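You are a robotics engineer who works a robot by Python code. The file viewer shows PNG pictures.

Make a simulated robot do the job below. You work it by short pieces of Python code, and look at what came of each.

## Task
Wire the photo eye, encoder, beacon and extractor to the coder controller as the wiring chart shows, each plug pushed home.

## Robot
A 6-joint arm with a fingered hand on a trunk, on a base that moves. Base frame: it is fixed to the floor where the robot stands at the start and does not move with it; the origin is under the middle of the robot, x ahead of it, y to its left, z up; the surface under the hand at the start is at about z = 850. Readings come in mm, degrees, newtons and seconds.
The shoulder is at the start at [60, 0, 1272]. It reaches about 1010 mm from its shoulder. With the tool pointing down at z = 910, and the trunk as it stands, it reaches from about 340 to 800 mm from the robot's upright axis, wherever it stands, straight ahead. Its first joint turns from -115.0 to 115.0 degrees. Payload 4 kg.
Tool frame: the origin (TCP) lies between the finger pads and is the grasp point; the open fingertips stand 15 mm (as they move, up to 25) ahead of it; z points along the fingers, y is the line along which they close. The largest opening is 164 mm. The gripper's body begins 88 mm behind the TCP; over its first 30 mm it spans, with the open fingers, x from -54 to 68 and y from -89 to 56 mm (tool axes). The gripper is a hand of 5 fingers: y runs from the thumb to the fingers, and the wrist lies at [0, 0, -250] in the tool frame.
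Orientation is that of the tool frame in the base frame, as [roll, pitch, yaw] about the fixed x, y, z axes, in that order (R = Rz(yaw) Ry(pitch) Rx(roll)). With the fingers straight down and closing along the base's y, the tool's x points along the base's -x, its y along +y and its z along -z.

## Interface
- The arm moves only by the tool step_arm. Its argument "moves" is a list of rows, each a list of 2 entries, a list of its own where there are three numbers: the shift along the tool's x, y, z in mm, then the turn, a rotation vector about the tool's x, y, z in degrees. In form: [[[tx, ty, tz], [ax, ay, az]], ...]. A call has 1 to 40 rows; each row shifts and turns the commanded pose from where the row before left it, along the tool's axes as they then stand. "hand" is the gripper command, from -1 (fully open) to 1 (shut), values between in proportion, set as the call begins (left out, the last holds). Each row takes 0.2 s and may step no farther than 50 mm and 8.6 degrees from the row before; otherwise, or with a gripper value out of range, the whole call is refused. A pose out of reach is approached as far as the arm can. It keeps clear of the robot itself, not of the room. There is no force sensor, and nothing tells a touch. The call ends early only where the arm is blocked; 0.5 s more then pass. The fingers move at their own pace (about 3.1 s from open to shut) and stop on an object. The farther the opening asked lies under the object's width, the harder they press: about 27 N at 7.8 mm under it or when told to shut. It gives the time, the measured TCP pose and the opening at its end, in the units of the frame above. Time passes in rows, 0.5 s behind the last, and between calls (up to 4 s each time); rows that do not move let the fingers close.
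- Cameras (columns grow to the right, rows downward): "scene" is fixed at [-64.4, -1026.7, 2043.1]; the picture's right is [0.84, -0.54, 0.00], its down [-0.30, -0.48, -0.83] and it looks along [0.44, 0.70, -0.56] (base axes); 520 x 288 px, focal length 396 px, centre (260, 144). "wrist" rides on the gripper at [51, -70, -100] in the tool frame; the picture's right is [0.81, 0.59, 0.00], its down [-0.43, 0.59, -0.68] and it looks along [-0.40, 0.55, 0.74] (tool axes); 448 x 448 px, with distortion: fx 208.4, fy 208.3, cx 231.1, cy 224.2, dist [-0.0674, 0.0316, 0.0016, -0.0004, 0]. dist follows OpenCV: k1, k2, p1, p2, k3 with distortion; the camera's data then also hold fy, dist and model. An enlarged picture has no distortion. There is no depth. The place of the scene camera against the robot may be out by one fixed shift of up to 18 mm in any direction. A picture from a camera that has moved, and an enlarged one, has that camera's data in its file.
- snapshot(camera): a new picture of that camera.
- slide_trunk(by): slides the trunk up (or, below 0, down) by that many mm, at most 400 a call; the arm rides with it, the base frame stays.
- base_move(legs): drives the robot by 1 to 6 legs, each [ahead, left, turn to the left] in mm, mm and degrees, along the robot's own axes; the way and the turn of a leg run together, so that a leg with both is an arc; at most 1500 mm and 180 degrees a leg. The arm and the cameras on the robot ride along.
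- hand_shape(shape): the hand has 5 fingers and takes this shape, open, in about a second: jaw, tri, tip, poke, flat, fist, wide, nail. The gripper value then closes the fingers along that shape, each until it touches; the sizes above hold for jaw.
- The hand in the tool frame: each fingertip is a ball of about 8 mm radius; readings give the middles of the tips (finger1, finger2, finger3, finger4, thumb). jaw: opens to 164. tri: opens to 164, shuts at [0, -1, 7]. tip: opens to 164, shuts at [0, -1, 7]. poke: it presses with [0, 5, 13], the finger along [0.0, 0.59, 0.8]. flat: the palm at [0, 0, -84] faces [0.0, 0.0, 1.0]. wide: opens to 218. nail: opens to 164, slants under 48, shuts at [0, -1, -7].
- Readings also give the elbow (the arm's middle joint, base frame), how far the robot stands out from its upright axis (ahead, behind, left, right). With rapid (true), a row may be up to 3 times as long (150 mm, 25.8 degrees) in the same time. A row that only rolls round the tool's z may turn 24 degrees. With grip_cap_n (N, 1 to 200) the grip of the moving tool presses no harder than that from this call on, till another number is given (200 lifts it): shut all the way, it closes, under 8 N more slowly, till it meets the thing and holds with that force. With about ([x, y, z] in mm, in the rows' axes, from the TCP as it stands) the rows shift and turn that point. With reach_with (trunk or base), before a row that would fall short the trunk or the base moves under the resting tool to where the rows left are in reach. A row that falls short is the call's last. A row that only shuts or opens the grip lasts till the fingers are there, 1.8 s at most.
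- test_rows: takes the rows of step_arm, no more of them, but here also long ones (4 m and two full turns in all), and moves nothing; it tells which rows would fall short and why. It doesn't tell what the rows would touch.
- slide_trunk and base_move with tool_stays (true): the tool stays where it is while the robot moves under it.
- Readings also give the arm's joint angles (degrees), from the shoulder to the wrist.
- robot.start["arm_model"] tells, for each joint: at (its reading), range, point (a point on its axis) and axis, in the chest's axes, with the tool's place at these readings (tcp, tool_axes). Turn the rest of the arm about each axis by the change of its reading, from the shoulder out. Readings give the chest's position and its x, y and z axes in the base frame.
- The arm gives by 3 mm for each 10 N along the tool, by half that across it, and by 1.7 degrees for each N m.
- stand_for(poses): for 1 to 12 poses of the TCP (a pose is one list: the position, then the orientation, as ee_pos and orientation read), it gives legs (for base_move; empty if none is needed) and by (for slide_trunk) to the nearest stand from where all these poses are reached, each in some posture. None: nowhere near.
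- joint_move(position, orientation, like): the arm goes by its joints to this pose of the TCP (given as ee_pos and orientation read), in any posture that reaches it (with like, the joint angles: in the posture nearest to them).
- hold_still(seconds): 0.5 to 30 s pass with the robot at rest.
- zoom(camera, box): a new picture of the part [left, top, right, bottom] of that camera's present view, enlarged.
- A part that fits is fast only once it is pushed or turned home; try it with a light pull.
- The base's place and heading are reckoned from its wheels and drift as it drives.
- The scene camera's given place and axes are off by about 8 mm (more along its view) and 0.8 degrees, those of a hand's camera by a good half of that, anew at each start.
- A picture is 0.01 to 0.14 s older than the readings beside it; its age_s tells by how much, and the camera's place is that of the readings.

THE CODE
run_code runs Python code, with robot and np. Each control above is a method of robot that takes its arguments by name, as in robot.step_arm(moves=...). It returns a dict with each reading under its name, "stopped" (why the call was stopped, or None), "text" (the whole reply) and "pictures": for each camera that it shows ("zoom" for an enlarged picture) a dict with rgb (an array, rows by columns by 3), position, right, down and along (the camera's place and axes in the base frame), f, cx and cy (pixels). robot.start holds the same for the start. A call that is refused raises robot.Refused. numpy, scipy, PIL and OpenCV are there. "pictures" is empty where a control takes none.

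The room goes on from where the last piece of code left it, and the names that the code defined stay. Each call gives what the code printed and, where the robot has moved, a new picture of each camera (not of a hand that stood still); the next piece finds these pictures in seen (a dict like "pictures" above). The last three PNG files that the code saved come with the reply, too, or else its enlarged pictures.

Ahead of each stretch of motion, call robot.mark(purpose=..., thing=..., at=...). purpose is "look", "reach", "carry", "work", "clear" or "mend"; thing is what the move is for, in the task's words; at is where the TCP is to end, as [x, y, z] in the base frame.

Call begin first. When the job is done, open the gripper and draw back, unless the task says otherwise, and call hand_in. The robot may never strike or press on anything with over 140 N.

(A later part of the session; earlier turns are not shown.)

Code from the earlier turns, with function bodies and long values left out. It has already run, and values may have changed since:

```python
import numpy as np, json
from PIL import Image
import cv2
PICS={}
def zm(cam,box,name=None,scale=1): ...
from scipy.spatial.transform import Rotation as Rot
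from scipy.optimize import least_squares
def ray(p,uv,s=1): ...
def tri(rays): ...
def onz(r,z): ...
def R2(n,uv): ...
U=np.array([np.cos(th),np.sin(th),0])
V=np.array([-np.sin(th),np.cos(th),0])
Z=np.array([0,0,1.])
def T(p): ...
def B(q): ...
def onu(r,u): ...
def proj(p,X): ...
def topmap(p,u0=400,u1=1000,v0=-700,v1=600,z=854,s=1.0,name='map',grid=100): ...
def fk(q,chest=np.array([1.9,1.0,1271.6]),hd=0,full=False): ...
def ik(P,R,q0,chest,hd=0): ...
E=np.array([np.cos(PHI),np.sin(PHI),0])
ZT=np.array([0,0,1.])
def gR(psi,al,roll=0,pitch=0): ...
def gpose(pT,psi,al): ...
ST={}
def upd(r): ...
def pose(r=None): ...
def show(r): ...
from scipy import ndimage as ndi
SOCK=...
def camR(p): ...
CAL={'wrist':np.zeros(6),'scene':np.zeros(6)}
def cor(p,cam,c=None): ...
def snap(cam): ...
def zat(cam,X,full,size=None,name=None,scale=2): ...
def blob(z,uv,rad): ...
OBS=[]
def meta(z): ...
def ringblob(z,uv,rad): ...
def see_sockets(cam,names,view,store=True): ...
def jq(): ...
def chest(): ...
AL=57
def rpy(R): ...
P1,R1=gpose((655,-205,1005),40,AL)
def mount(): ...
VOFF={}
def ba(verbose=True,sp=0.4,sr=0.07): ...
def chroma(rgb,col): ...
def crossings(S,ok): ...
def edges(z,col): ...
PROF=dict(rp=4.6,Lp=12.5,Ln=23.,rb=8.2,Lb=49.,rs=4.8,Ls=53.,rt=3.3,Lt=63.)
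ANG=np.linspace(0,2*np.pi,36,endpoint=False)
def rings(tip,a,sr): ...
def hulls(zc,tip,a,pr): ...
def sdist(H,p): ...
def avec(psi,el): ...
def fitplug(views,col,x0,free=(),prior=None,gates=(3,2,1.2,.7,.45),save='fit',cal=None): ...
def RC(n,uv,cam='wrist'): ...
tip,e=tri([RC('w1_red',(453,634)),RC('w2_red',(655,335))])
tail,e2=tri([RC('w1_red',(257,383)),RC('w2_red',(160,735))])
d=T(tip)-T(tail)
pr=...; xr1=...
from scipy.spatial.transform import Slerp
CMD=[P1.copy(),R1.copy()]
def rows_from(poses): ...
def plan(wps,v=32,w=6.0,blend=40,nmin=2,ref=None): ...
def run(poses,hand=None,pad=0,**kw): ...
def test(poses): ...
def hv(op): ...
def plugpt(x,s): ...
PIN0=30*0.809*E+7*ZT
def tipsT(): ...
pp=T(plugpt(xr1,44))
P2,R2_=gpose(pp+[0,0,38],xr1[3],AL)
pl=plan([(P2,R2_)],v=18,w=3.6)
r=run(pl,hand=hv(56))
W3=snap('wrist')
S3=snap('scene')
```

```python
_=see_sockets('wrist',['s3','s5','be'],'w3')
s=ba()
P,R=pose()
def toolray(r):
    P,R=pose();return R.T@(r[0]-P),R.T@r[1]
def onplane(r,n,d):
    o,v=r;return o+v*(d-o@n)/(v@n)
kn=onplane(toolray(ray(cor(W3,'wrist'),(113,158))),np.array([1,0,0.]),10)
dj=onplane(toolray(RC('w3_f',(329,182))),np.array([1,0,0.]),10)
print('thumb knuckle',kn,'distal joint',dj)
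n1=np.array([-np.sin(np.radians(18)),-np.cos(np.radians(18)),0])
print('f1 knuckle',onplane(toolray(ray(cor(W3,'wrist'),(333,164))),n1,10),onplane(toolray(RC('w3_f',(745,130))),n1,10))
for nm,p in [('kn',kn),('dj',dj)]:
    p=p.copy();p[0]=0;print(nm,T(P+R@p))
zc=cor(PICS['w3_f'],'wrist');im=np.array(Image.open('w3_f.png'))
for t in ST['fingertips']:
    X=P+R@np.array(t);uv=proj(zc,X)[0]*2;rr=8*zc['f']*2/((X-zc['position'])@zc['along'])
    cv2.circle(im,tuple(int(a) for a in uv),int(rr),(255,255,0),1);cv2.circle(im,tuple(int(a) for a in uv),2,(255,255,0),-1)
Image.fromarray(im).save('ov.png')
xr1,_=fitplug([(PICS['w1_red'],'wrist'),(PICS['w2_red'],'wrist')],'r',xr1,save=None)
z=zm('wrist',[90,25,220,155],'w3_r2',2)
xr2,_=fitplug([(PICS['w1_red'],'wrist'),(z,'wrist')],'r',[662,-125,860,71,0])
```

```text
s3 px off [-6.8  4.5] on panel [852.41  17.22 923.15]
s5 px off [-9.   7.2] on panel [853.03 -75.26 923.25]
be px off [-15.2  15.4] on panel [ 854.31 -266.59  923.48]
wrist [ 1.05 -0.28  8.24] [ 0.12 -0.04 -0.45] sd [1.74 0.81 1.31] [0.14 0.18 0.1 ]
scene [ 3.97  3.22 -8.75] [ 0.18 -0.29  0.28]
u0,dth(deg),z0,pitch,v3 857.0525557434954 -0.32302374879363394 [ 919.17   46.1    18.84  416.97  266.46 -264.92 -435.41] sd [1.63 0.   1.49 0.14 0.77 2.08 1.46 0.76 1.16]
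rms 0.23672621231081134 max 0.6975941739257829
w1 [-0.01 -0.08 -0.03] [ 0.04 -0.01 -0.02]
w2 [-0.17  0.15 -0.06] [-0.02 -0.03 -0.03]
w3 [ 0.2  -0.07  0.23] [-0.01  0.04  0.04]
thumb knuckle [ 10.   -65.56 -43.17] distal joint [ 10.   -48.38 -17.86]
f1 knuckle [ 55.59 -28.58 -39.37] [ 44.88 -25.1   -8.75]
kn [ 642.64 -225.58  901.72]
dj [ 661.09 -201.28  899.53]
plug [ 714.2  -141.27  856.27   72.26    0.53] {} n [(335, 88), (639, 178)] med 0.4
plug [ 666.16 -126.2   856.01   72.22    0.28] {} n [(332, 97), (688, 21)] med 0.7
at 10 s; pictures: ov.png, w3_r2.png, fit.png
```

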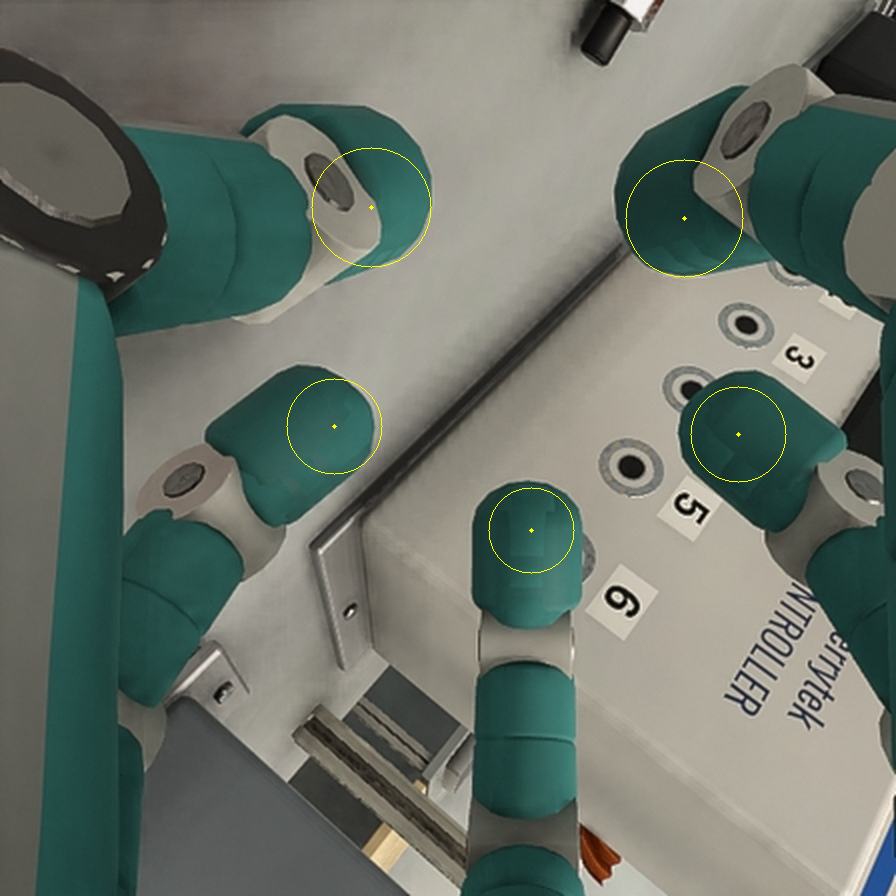

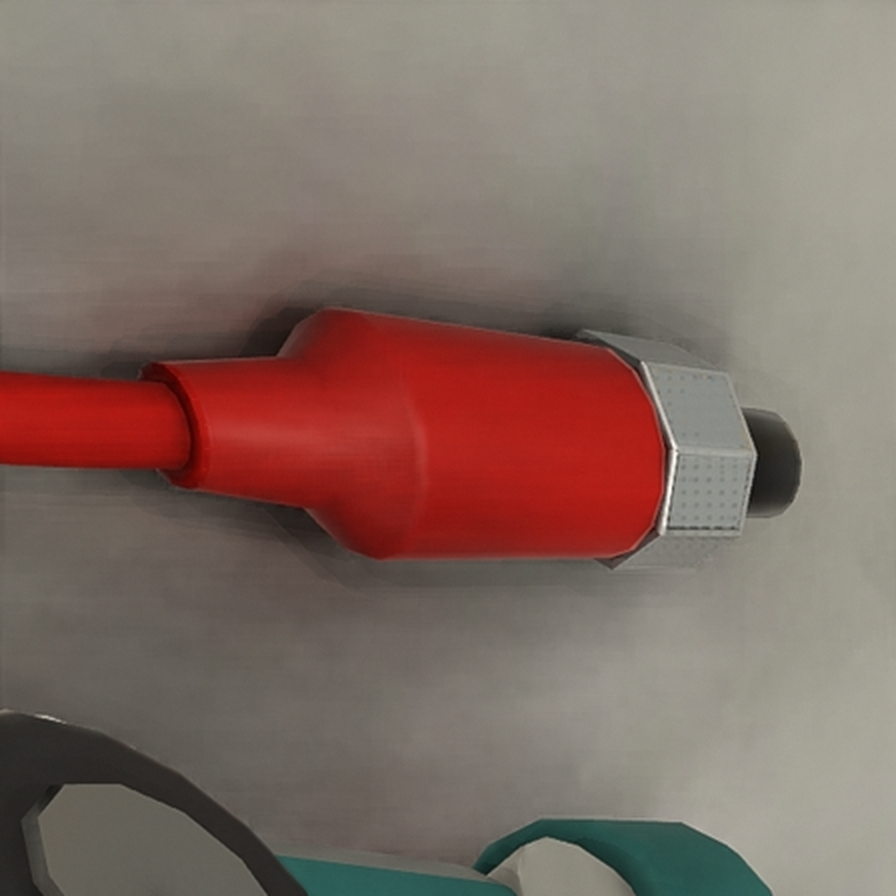

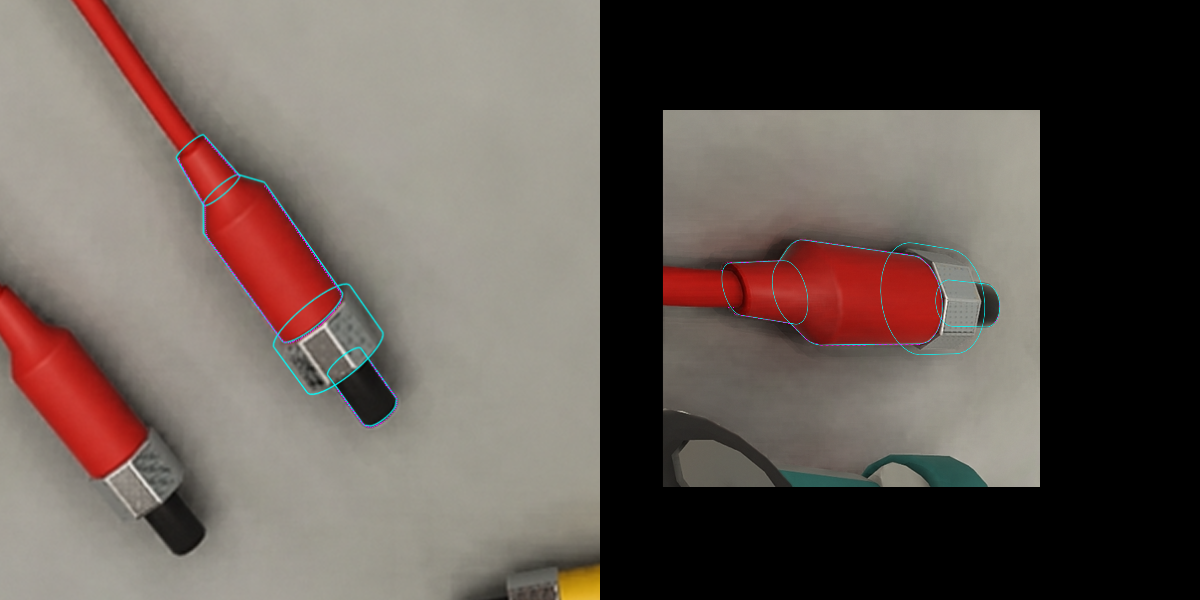

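```python
import io,contextlib
def quiet(f,*a,**k):
    with contextlib.redirect_stdout(io.StringIO()): return f(*a,**k)
POBS=[]
def addplug(name,view,z,x0,cam='wrist',save=None,**k):
    x,_=fitplug([(z,cam)],name[0],x0,prior=lambda x:[(x[2]-x0[2])/.3,(x[4]-x0[4])/1.0],save=save,**k)
    zc=cor(z,cam)
    POBS[:]=[o for o in POBS if not(o['name']==name and o['view']==view)]
    POBS.append(dict(name=name,view=view,cam=cam,z=meta(z),uv=proj(zc,[plugpt(x,5),plugpt(x,50)])));return x
def guess(n,tipuv,tailuv,cam='wrist',zz=856):
    a,b=T(onz(RC(n,tipuv,cam),zz)),T(onz(RC(n,tailuv,cam),zz));d=a-b
    return np.r_[a,np.degrees(np.arctan2(d[1],d[0])),0.3]
addplug('r1','w1',PICS['w1_red'],xr1);addplug('r1','w2',PICS['w2_red'],xr1)
addplug('r2','w1',PICS['w1_red'],xr2);addplug('r2','w3',PICS['w3_r2'],xr2)
xy1=addplug('y1','w0',PICS['w_plugs'],guess('w_plugs',(546,659),(760,644)));xy2=addplug('y2','w0',PICS['w_plugs'],guess('w_plugs',(524,517),(749,484)))
addplug('r1','w0',PICS['w_plugs'],guess('w_plugs',(312,461),(148,281)));addplug('r2','w0',PICS['w_plugs'],guess('w_plugs',(457,367),(295,170)))
z=zm('wrist',[210,35,315,140],'w3_y',2)
addplug('y1','w3',z,xy1,save='f1');addplug('y2','w3',z,xy2,save='f2')
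for n,uv in {'r1':((643,279),(738,378)),'r2':((531,325),(622,427)),'y1':((492,162),(331,166)),'y2':((496,243),(333,257))}.items(): addplug(n,'s',PICS['s_l2'],guess('s_l2',*uv,cam='scene'),cam='scene')
for n,(pn,uv) in dict(s1=('w_ctrl',(690,455)),s2=('w_ctrl',(607,415)),s3=('w_ctrl',(519,373)),s4=('w_ctrl',(426,328)),s5=('w_ctrl',(326,280)),s6=('w_ctrl',(221,230)),be=('w_be',(381,467)),pe=('w_dev',(576,549)),enc=('w_dev',(305,418))).items():
    z=PICS[pn];rad=5*z['f']/((SOCK[n]-z['position'])@z['along']);c,m=(ringblob if n in('pe','enc') else blob)(z,np.array(uv)/2,rad);print(n,c*2-uv)
    OBS.append(dict(cam='wrist',view='w0',name=n,z=meta(z),uv=c))
```

```text
plug [ 716.93 -140.22  850.     72.93    2.08] {} n [(335, 91)] med 0.26
plug [ 714.12 -141.31  856.37   72.17    0.42] {} n [(640, 177)] med 0.22
plug [ 668.33 -124.64  850.38   72.66    2.07] {} n [(349, 96)] med 0.24
plug [ 665.92 -126.7   856.26   72.07   -0.2 ] {} n [(688, 21)] med 0.43
plug [730.6  -53.43 855.86 -54.48  10.36] {} n [(136, 58)] med 0.44
plug [697.47 -84.35 851.29 -42.86   2.02] {} n [(198, 61)] med 0.42
plug [ 719.75 -140.14  847.66   73.62    2.39] {} n [(256, 71)] med 0.33
plug [ 670.35 -124.77  849.02   73.12    2.02] {} n [(267, 71)] med 0.24
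plug [730.88 -51.2  855.93 -33.92   7.52] {} n [(89, 123)] med 1.21
plug [702.78 -71.01 846.82 -32.94   2.6 ] {} n [(6, 147)] med 0.83
plug [ 714.69 -141.04  855.86   71.97   -0.88] {} n [(141, 30)] med 0.88
plug [ 667.22 -125.33  855.85   71.94   -0.92] {} n [(146, 31)] med 0.9
plug [730.61 -52.78 855.92 -48.76   1.04] {} n [(77, 35)] med 0.38
plug [695.5  -84.91 855.86 -46.68   3.48] {} n [(108, 44)] med 0.7
s1 [0.5  0.47]
s2 [0.27 0.42]
s3 [0.47 0.  ]
s4 [-0.01  0.12]
s5 [0.93 0.71]
s6 [0.85 0.1 ]
be [-0.15  1.07]
pe [-0.29  0.64]
enc [-0.21  1.48]
at 10 s; pictures: w3_y.png, f1.png, f2.png
```

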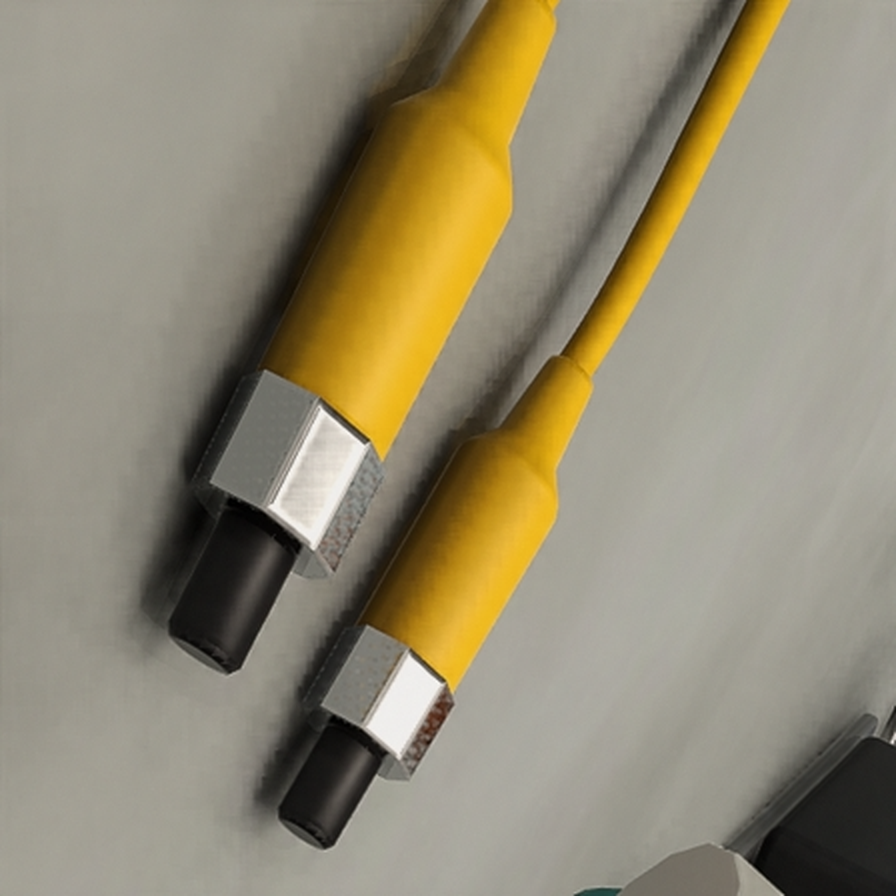

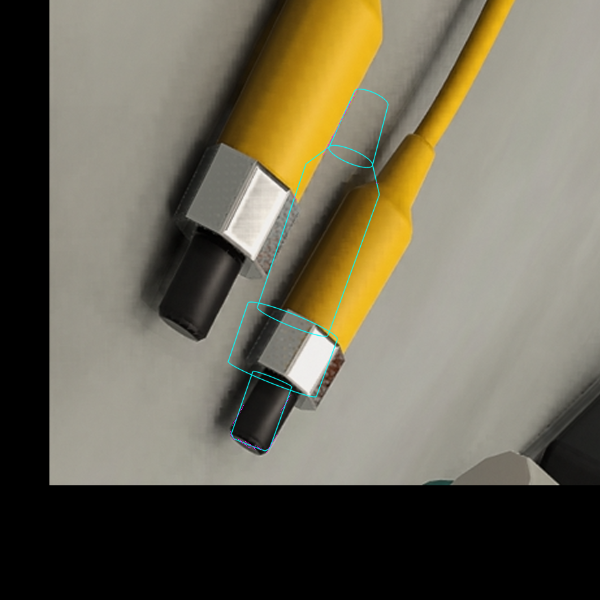

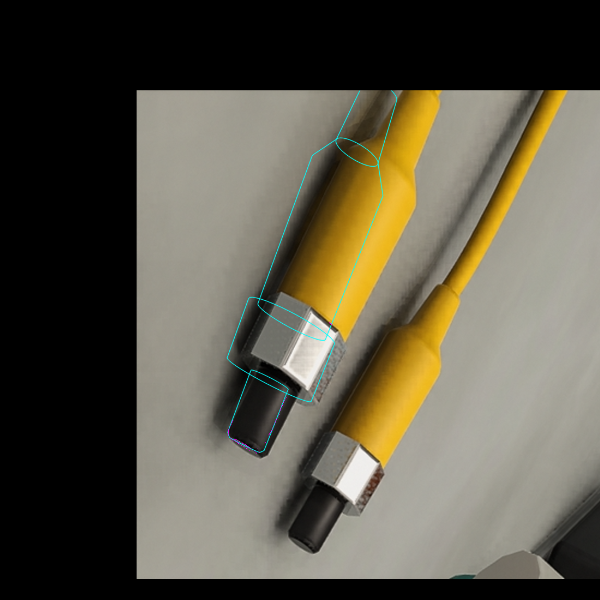

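```python
PLUG={}
def ba(verbose=True,sp=0.4,sr=0.1,along=6):
    views=sorted({o['view'] for o in OBS+POBS if o['cam']=='wrist'});pn=sorted({o['name'] for o in POBS})
    nv=len(views)
    def unpack(x):
        cw,cs=x[:6],x[6:12];u0,dth,z0,pitch,v3=x[12:17];vo=dict(zip(['pe','enc','be','ex'],x[17:21]))
        for i in range(1,7): vo['s%d'%i]=v3-(i-3)*pitch
        S={n:B(np.array([u0+dth*v,v,z0])) for n,v in vo.items()}
        return cw,cs,S,{v:x[26+6*i:32+6*i] for i,v in enumerate(views)},{n:x[26+6*nv+5*i:31+6*nv+5*i] for i,n in enumerate(pn)}
    def f(x):
        cw,cs,S,vo,pl=unpack(x);res=[];zt,sc=x[21:23];bo=x[23:26]
        for o in OBS+POBS:
            c=cw+vo[o['view']] if o['cam']=='wrist' else cs
            zc=cor(o['z'],o['cam'],c)
            X=np.atleast_2d(S[o['name']]) if o['name'] in S else np.array([plugpt(pl[o['name']],5*sc),plugpt(pl[o['name']],50*sc)])
            if o['view']=='w0': X=X+np.r_[bo[:2],0]+bo[2]*np.cross(Z,X)
            d=np.linalg.norm(X[0]-zc['position'])
            e=(proj(zc,X)-o['uv'])/o['z']['f']*((X[0]-zc['position'])@zc['along'])
            res+=list(e.ravel()/((0.25 if o['cam']=='scene' else 0.06+d*0.0002)*(1 if o['name'] in S else 1.8)))
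        f.n=len(res)
        res+=list(cw[:3]/[3,3,along])+list(cw[3:]/np.radians(.4))+list(cs[:3]/12)+list(cs[3:]/np.radians(.7))+[bo[0]/3,bo[1]/3,bo[2]/np.radians(.3),(sc-1)/.03]
        for v in views: res+=list(vo[v][:3]/sp)+list(vo[v][3:]/np.radians(sr))
        for n in pn: res+=[(pl[n][2]-zt)/.4,pl[n][4]/1.0]
        return np.array(res)
    x0=np.r_[CAL['wrist'],CAL['scene'],857,0,919,46.1,19,417,266,-265,-435,856,1,0,0,0,np.zeros(6*nv),np.concatenate([PLUG[n] for n in pn])]
    s=least_squares(f,x0,x_scale='jac',loss='soft_l1',f_scale=2.);cw,cs,S,vo,pl=unpack(s.x)
    sd=np.sqrt(np.diag(np.linalg.inv(s.jac.T@s.jac)))
    if verbose:
        print('wrist',cw[:3],np.degrees(cw[3:]),'sd',sd[:3],np.degrees(sd[3:6]));print('scene',cs[:3],np.degrees(cs[3:]))
        print('u0,dth(deg),z0,pitch,v3',round(s.x[12],2),np.degrees(s.x[13]).round(2),s.x[14:21],'sd',sd[12:21])
        print('zt,scale,base',s.x[21:26],round(s.x[22],4),sd[21:23])
        print('rms',np.sqrt(np.mean(s.fun[:f.n]**2)).round(2),'max',np.abs(s.fun[:f.n]).max().round(2))
        for v in views[-6:]: print(v,vo[v][:3],np.degrees(vo[v][3:]))
        print({n:p.round(1).tolist() for n,p in pl.items()})
    CAL['wrist']=cw;CAL['scene']=cs;SOCK.update(S);VOFF.update(vo);PLUG.update(pl);return s
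PLUG.update(r1=xr1,r2=xr2,y1=xy1,y2=xy2)
s=ba()
```

```text
wrist [ 0.6  -0.22 10.35] [ 0.15 -0.09 -0.46] sd [1.66 0.58 1.37] [0.11 0.16 0.1 ]
scene [-5.31 10.29 -7.3 ] [0.36 0.   0.  ]
u0,dth(deg),z0,pitch,v3 858.07 -0.42 [ 918.15   45.98   18.33  414.79  265.07 -264.82 -435.2 ] sd [1.37 0.   1.5  0.11 0.75 1.6  1.18 0.83 1.13]
zt,scale,base [856.15   1.     0.3    0.13   0.  ] 0.9963 [1.68 0.  ]
rms 2.81 max 27.51
w0 [ 0. -0. -0.] [0.01 0.01 0.01]
w1 [-0.04 -0.01  0.04] [ 0.05 -0.01 -0.08]
w2 [-0.06 -0.01 -0.01] [ 0.02 -0.02 -0.06]
w3 [0.11 0.03 0.  ] [-0.06  0.01  0.11]
{'r1': [715.0, -142.1, 855.9, 72.1, -0.0], 'r2': [667.2, -126.7, 856.2, 71.9, -0.5], 'y1': [730.5, -53.8, 856.4, -49.4, 10.1], 'y2': [695.0, -86.3, 856.1, -45.2, 8.2]}
at 10 s; pictures: none, as the robot has not moved
```

```python
def edges(z,col):
    rgb=z['rgb'];I=ndi.gaussian_filter(rgb.astype(float).max(2),0.6)
    C=chroma(rgb,col);C=(C+(8 if col=='y' else 0))/(I*0.6+50)*100
    mx=ndi.maximum_filter(C,7);mn=ndi.minimum_filter(C,7)
    hsv=cv2.cvtColor(cv2.GaussianBlur(rgb,(0,0),0.8),cv2.COLOR_RGB2HSV).astype(float)
    teal=(hsv[...,0]>78)&(hsv[...,0]<98)&(hsv[...,1]>110)&(hsv[...,2]>30)
    teal=ndi.binary_dilation(ndi.binary_opening(teal,iterations=2),iterations=3)
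    lvl={'r':35,'y':35,'g':20,'b':22}[col]
    ec=crossings(C-(mx+mn)/2,(mx-mn>lvl*.7)&(mx>lvl)&~teal)
    mx=ndi.maximum_filter(I,5);mn=ndi.minimum_filter(I,5)
    ep=crossings((mx+mn)/2-I,(mn<70)&(mx-mn>22)&~teal&(ndi.maximum_filter(C,5)<lvl))
    return ec,ep
def addplug(name,view,z,x0,cam='wrist',save=None,**k):
    x,_=fitplug([(z,cam)],name[0],x0,prior=lambda x:[(x[2]-x0[2])*8,(x[4]-x0[4])*3],save=save,**k)
    zc=cor(z,cam)
    POBS[:]=[o for o in POBS if not(o['name']==name and o['view']==view)]
    POBS.append(dict(name=name,view=view,cam=cam,z=meta(z),uv=proj(zc,[plugpt(x,5),plugpt(x,50)])));return x
POBS[:]=[o for o in POBS if o['name'][0]=='r' and o['cam']=='wrist'];quiet(ba)
xy1=addplug('y1','w0',PICS['w_plugs'],guess('w_plugs',(546,659),(760,644)));xy2=addplug('y2','w0',PICS['w_plugs'],guess('w_plugs',(524,517),(749,484)))
addplug('y1','w3',PICS['w3_y'],xy1,save='f1');addplug('y2','w3',PICS['w3_y'],xy2,save='f2')
for n,v,p in [('r1','w1','w1_red'),('r1','w2','w2_red'),('r2','w1','w1_red'),('r2','w3','w3_r2'),('r1','w0','w_plugs'),('r2','w0','w_plugs')]: addplug(n,v,PICS[p],PLUG[n])
for n,uv in {'r1':((643,279),(738,378)),'r2':((531,325),(622,427)),'y1':((492,162),(331,166)),'y2':((496,243),(333,257))}.items(): addplug(n,'s',PICS['s_l2'],guess('s_l2',*uv,cam='scene'),cam='scene')
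PLUG.update(y1=xy1,y2=xy2)
s=ba()
```

```text
plug [731.09 -53.59 855.97 -46.69  -0.  ] {} n [(185, 57)] med 0.19
plug [695.3  -85.75 855.98 -41.16  -0.55] {} n [(205, 60)] med 0.19
plug [728.85 -54.51 856.84 -50.26   1.47] {} n [(399, 140)] med 0.36
plug [694.74 -85.03 855.97 -42.72   0.73] {} n [(493, 185)] med 0.39
plug [ 715.42 -141.03  854.73   72.17    0.26] {} n [(341, 90)] med 0.23
plug [ 715.29 -141.55  855.96   71.95    0.1 ] {} n [(693, 204)] med 0.26
plug [ 667.55 -125.55  854.57   72.08    0.09] {} n [(351, 93)] med 0.21
plug [ 667.11 -126.08  855.72   72.03   -0.32] {} n [(732, 54)] med 0.42
plug [ 715.15 -141.62  856.05   72.29    0.16] {} n [(263, 70)] med 0.27
plug [ 667.3  -126.29  856.13   72.09   -0.17] {} n [(269, 71)] med 0.2
plug [ 715.28 -141.25  855.98   71.81   -0.74] {} n [(154, 30)] med 0.49
plug [ 667.8  -125.49  855.99   71.9    -0.52] {} n [(153, 31)] med 0.41
plug [731.2  -53.06 855.99 -47.58   0.27] {} n [(133, 40)] med 0.23
plug [695.68 -84.97 855.99 -42.12   0.11] {} n [(145, 47)] med 0.21
wrist [ 0.44 -0.26  9.78] [ 0.15 -0.02 -0.46] sd [1.64 0.57 1.34] [0.11 0.15 0.1 ]
scene [-0.63  9.64 -7.07] [ 0.35 -0.14  0.08]
u0,dth(deg),z0,pitch,v3 857.87 -0.39 [ 918.38   46.04   18.65  415.86  265.76 -264.77 -435.11] sd [1.35 0.   1.49 0.11 0.74 1.58 1.16 0.82 1.11]
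zt,scale,base [856.6    0.99  -0.18   0.11   0.  ] 0.9911 [1.66 0.  ]
rms 0.37 max 1.71
w0 [-0.  0. -0.] [0.01 0.03 0.03]
w1 [-0.01 -0.01  0.01] [ 0.03 -0.03 -0.06]
w2 [-0.05  0.01  0.01] [ 0.01 -0.03 -0.05]
w3 [ 0.07 -0.01  0.02] [-0.04  0.03  0.04]
{'r1': [714.3, -142.2, 856.6, 72.4, 0.5], 'r2': [666.8, -126.9, 856.4, 72.2, 0.0], 'y1': [729.6, -54.3, 856.7, -47.8, 0.5], 'y2': [694.2, -86.3, 856.7, -42.1, 0.4]}
at 10 s; pictures: f1.png, f2.png
```

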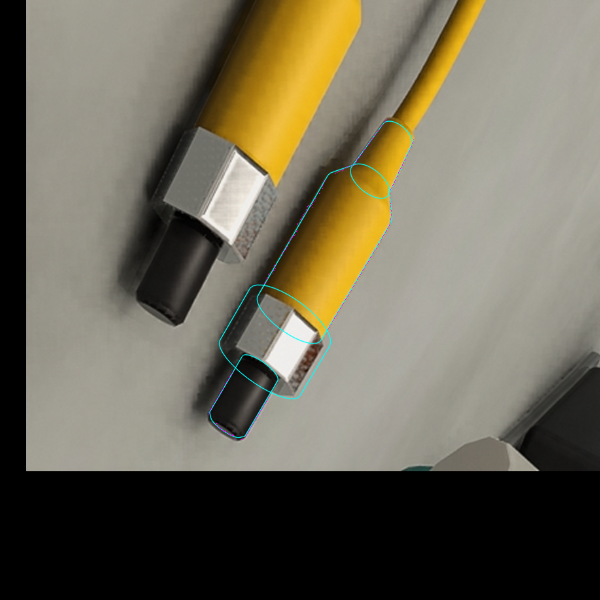

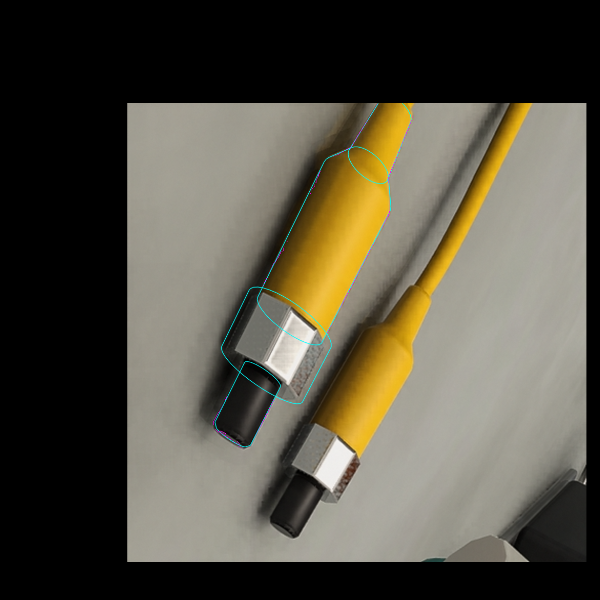

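```python
xr1=PLUG['r1'].copy();pp=T(plugpt(xr1,44));print(pp)
tgt=gpose([pp[0],pp[1],870.5],xr1[3],AL)
r=run(plan([tgt],v=14));print(r['fingertips']);print(tipsT())
W4=snap('wrist');z=zm('wrist',[130,140,290,300],'w4',2)
```

```text
[ 701.01 -184.14  856.17]
t 10.8 stopped None err [ 0.46 -0.33  0.23] rot [-0.05  0.2  -0.08] open 55.7 q [19.1, 73.5, 0.0, 70.1, -123.5, -73.3, 72.3]
[[34.0, -10.4, 6.2], [20.8, 28.5, 6.6], [-21.2, 28.9, 5.4], [-34.3, -11.5, 6.6], [-0.5, -36.7, 6.9]]
[[ 675.19 -156.3   901.33]
 [ 711.24 -153.87  920.87]
 [ 739.43 -177.86  900.99]
 [ 720.4  -193.86  866.53]
 [ 680.22 -181.08  866.08]]
at 11 s; pictures: scene, wrist, w4.png
```

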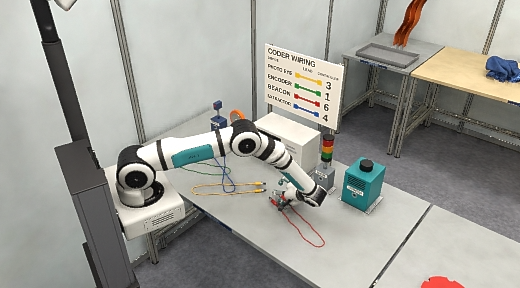

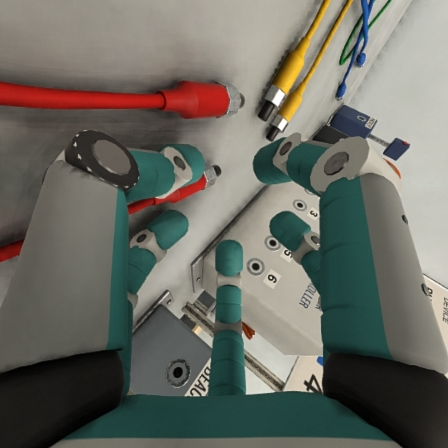

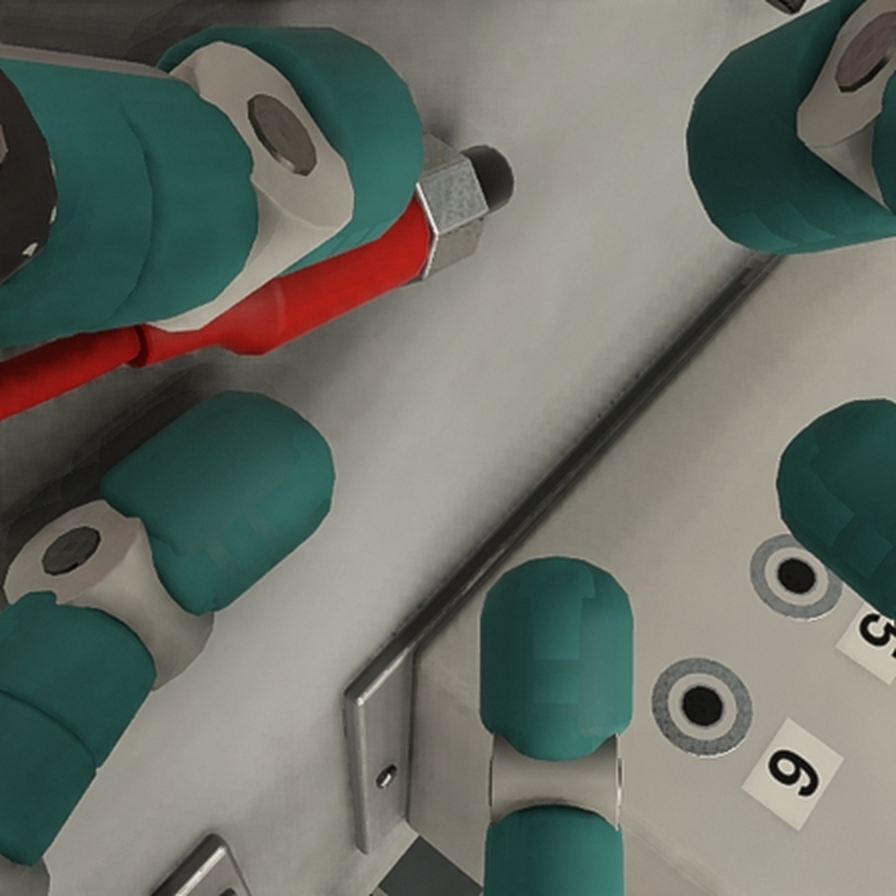

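```python
_=see_sockets('wrist',['s6','be'],'w4')
addplug('r1','w4',PICS['w4'],PLUG['r1'],save='f1',gates=(1.5,1,.6,.4))
z=zm('wrist',[145,50,255,160]);addplug('r2','w4',z,PLUG['r2'],save='f2',gates=(1.5,1,.6,.4))
z=zm('wrist',[235,35,345,145]);addplug('y2','w4',z,PLUG['y2'],gates=(1.5,1,.6,.4))
s=ba()
def inhand(x):
    P,R=pose();tip=R.T@(B(x[:3])-P);a=R.T@avec(x[3],x[4]);return tip,a
def relpinch(x):
    tp=tipsT();a=T(avec(x[3],x[4]));l=np.cross([0,0,1],a);l/=np.linalg.norm(l);up=np.cross(a,l)
    for n,t in zip(['f1','f2','f3','f4','th'],tp): print(n,'s,left,up',np.array([-(t-x[:3])@a,(t-x[:3])@l,(t-x[:3])@up]).round(1))
relpinch(PLUG['r1'])
```

```text
s6 px off [ 3.7 -0.3] on panel [ 858.69 -118.86  919.  ]
be px off [4.3 1.1] on panel [ 859.68 -264.45  919.07]
plug [ 715.05 -141.02  856.13   72.3    -0.02] {} n [(260, 46)] med 0.17
plug [ 666.49 -125.93  856.51   72.3     0.21] {} n [(796, 0)] med 0.49
plug [692.46 -87.2  857.55 -44.63   1.24] {} n [(462, 184)] med 0.39
wrist [ 0.33 -0.13 10.09] [ 0.16 -0.02 -0.46] sd [1.59 0.54 1.15] [0.1  0.15 0.1 ]
scene [-0.72  9.24 -5.18] [ 0.34 -0.14  0.06]
u0,dth(deg),z0,pitch,v3 857.51 -0.43 [ 918.6    45.98   18.38  414.89  265.08 -264.62 -434.7 ] sd [1.18 0.   1.36 0.1  0.68 1.4  1.03 0.78 1.05]
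zt,scale,base [856.88   0.99  -0.22   0.22   0.  ] 0.9892 [1.53 0.  ]
rms 0.4 max 1.65
w0 [-0.01 -0.01  0.  ] [0.02 0.03 0.03]
w1 [-0.03 -0.03  0.03] [ 0.05 -0.02 -0.08]
w2 [-0.    0.03 -0.07] [ 0.03 -0.01 -0.05]
w3 [ 0.28 -0.04 -0.27] [-0.04  0.04  0.04]
w4 [-0.22  0.05  0.37] [-0.04 -0.04  0.04]
{'r1': [714.3, -142.4, 856.8, 72.2, 0.0], 'r2': [666.7, -127.0, 856.8, 72.2, 0.2], 'y1': [729.4, -54.4, 857.0, -47.8, 0.5], 'y2': [694.0, -86.5, 857.0, -42.4, 0.5]}
f1 s,left,up [25.2 32.9 44.6]
f2 s,left,up [11.8 -0.6 64.1]
f3 s,left,up [ 26.  -34.8  44.2]
f4 s,left,up [ 47.1 -21.6   9.8]
th s,left,up [47.2 20.6  9.3]
at 11 s; pictures: sock_wrist.png, f1.png, f2.png
```

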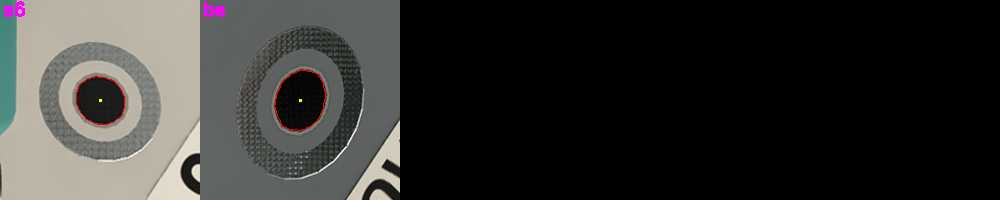

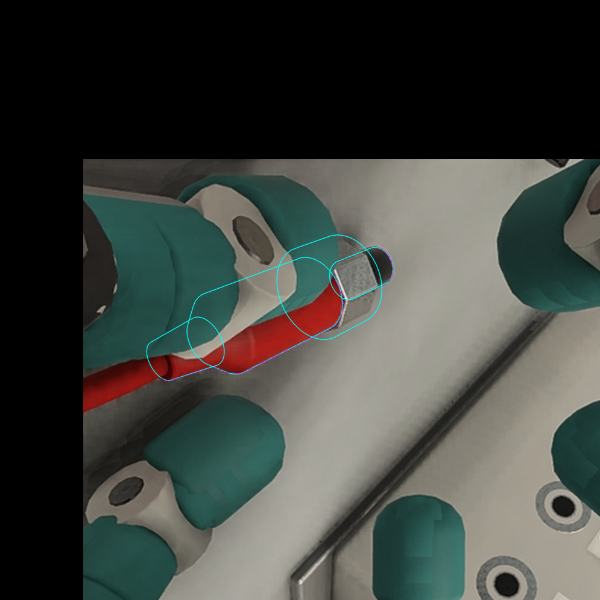

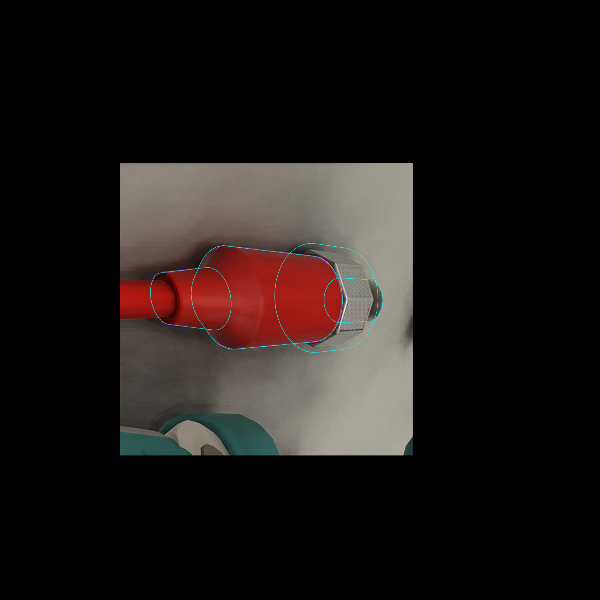

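```python
def shift(d,rot=None):
    R=CMD[1] if rot is None else rot@CMD[1]
    return (CMD[0]+CMD[1]@PIN0+d-R@PIN0,R)
def fvec(psi): return avec(psi,0)
l=np.cross(Z,fvec(72.2))
r=run(plan([shift(-10.2*Z+0.5*l)],v=6),hand=hv(47));print(r['fingertips']);relpinch(PLUG['r1'])
z=zm('wrist',[130,140,290,300],'w5',2)
```

```text
t 12.1 stopped None err [ 0.58 -0.27  1.03] rot [-0.21 -0.17  0.12] open 46.8 q [19.1, 74.8, 0.0, 69.0, -123.6, -73.0, 71.7]
[[30.3, -9.8, 5.1], [18.9, 25.6, 6.6], [-18.7, 26.2, 7.1], [-29.4, -7.2, 6.1], [0.3, -32.2, 6.9]]
f1 s,left,up [27.  30.1 34.1]
f2 s,left,up [13.6  0.2 51.7]
f3 s,left,up [ 24.8 -30.7  33.5]
f4 s,left,up [ 44.  -19.9   6.1]
th s,left,up [45.  18.8  3.3]
at 12 s; pictures: scene, wrist, w5.png
```

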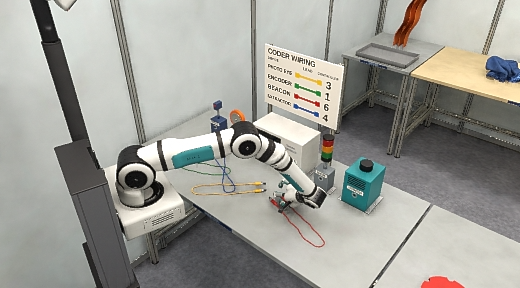

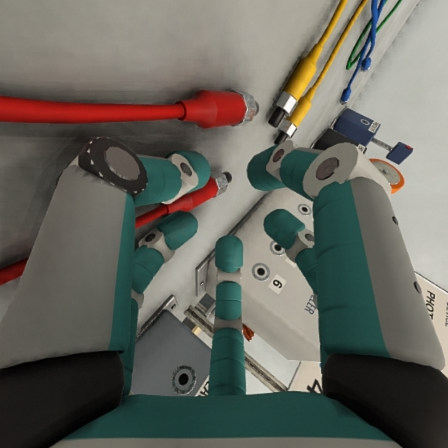

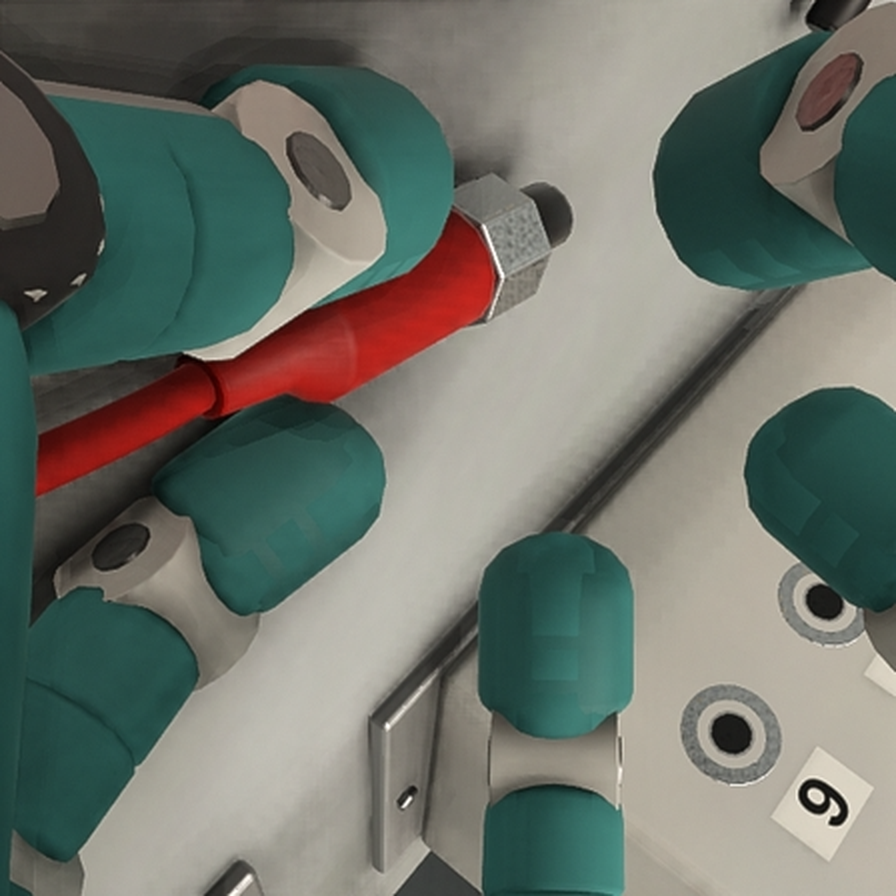

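```python
x,_=fitplug([(PICS['w5'],'wrist')],'r',PLUG['r1'],gates=(1.5,1,.6,.4),save=None)
robot.mark(purpose='reach',thing='red lead, first plug',at=CMD[0].tolist())
r=run([tuple(CMD)]*3,hand=hv(32));print(r['fingertips']);relpinch(PLUG['r1'])
z=zm('wrist',[130,140,290,300],'w6',2)
x,_=fitplug([(z,'wrist')],'r',PLUG['r1'],gates=(2,1.5,1,.6,.4));relpinch(x)
```

```text
plug [ 715.64 -142.73  856.35   72.33   -0.14] {} n [(294, 34)] med 0.38
t 13.6 stopped None err [-0.59 -1.08  0.23] rot [-0.01  0.08 -0.03] open 31.1 q [19.1, 74.9, 0.0, 68.9, -123.6, -73.1, 71.9]
[[22.1, -6.6, 5.8], [13.8, 19.5, 6.2], [-14.4, 19.7, 6.0], [-23.0, -6.0, 6.1], [0.3, -23.7, 6.8]]
f1 s,left,up [28.7 22.4 31.2]
f2 s,left,up [19.4  0.3 44.6]
f3 s,left,up [ 28.5 -22.6  30.9]
f4 s,left,up [ 42.5 -14.5   9.2]
th s,left,up [42.3 14.8  8.3]
plug [ 715.9  -142.16  856.68   73.49   -0.69] {} n [(191, 37)] med 0.43
f1 s,left,up [29.2 24.5 31. ]
f2 s,left,up [20.7  2.3 44.4]
f3 s,left,up [ 30.  -20.4  30.6]
f4 s,left,up [ 43.6 -12.    8.7]
th s,left,up [42.8 17.2  7.9]
at 14 s; pictures: scene, wrist, w6.png, fit.png
```

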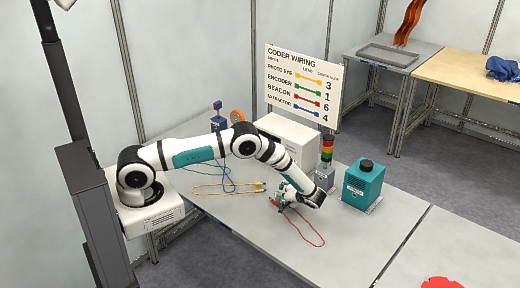

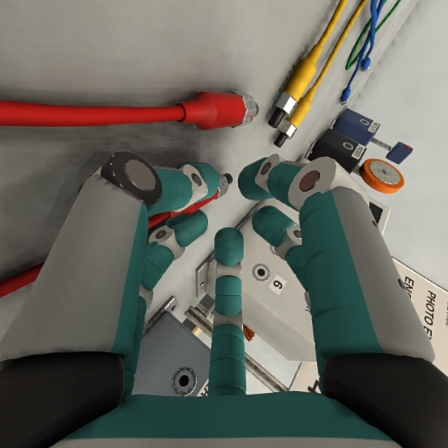

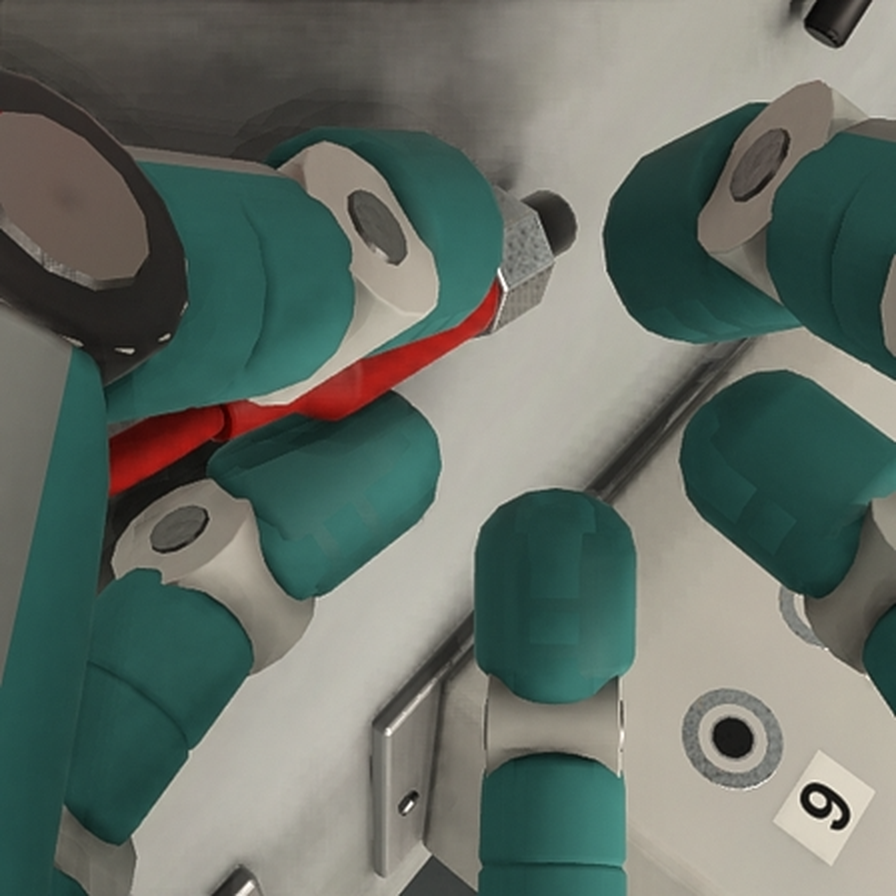

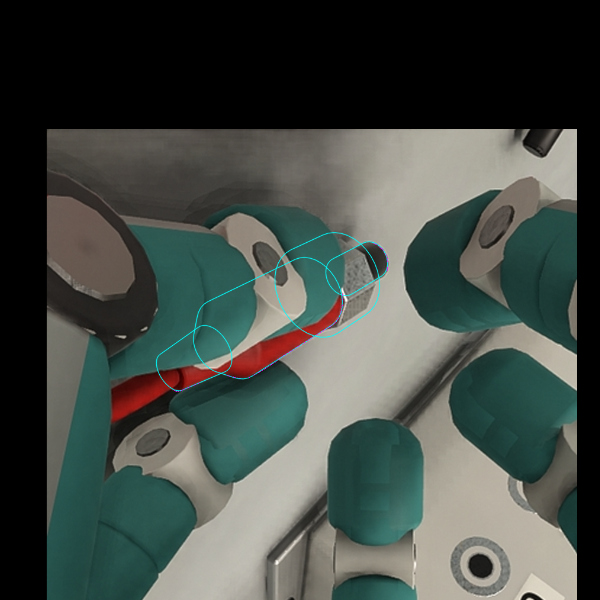

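```python
robot.mark(purpose='mend',thing='red lead, first plug',at=(CMD[0]-8*Z).tolist())
r=run([shift(-1.6*Z),shift(-3.2*Z)],hand=hv(40));print(r['fingertips']);relpinch(PLUG['r1'])
r=run([shift(-3.0*Z),shift(-4.5*Z)],hand=hv(24),pad=1);print(r['fingertips']);relpinch(PLUG['r1'])
z=zm('wrist',[130,140,290,300],'w7',2)
```

```text
t 14.5 stopped None err [-0.6  -0.76  2.23] rot [-0.25 -0.26  0.12] open 40.9 q [19.1, 75.1, 0.0, 68.9, -123.6, -73.0, 71.6]
[[26.1, -8.0, 6.6], [16.5, 23.5, 5.9], [-16.7, 22.8, 5.4], [-25.8, -6.6, 5.2], [-0.1, -28.9, 7.7]]
f1 s,left,up [27.1 26.6 30.4]
f2 s,left,up [16.7  0.5 47.5]
f3 s,left,up [ 27.9 -26.1  31.1]
f4 s,left,up [ 44.1 -16.4   6.8]
th s,left,up [43.9 17.5  2.8]
t 15.6 stopped None err [-0.65 -0.22 -1.17] rot [-0.25 -0.04 -0.03] open 28.6 q [19.1, 76.0, 0.0, 68.1, -123.6, -72.9, 71.7]
[[2.6, -5.0, -3.4], [6.6, 5.3, -0.5], [-3.3, 5.3, -2.6], [-16.0, 3.9, 1.4], [0.0, -17.0, 3.8]]
f1 s,left,up [41.1  5.9 18.6]
f2 s,left,up [32.8  3.2 25.9]
f3 s,left,up [37.7 -4.9 22.2]
f4 s,left,up [ 39.1 -14.3  12.9]
th s,left,up [41.3 10.9  5.2]
at 16 s; pictures: scene, wrist, w7.png
```

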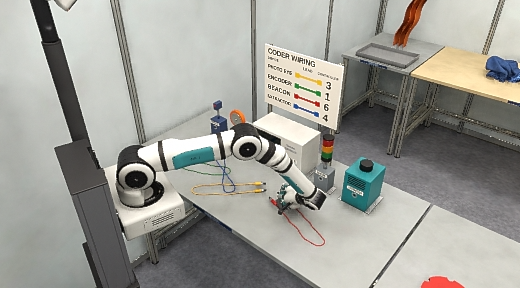

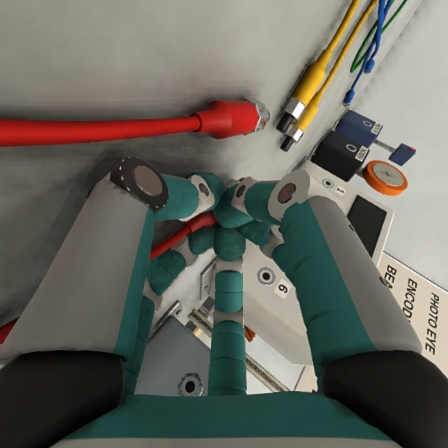

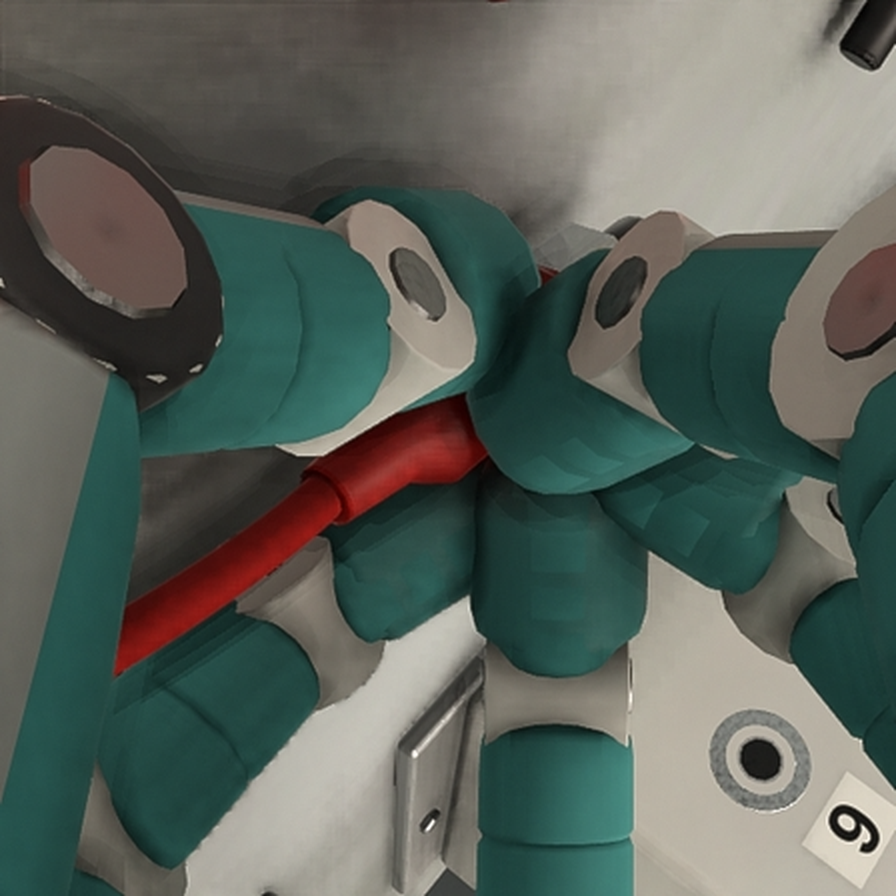

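```python
W7=snap('wrist');S7=snap('scene')
z=zm('wrist',[175,165,255,245],'w7b',2)
zs=zat('scene',plugpt(PLUG['r1'],30),S7,name='s7')
x,_=fitplug([(PICS['w7b'],'wrist')],'r',PLUG['r1']+[0,0,2,0,0],gates=(3,2,1.5,1,.6,.4));relpinch(x)
```

```text
plug [ 699.42 -154.45  866.16   68.71    0.14] {} n [(92, 45)] med 1.56
f1 s,left,up [24.8 -6.   9.3]
f2 s,left,up [16.3 -8.3 16.6]
f3 s,left,up [ 20.7 -16.6  12.9]
f4 s,left,up [ 21.5 -26.1   3.5]
th s,left,up [25.2 -1.1 -4.1]
at 16 s; pictures: w7b.png, s7.png, fit.png
```

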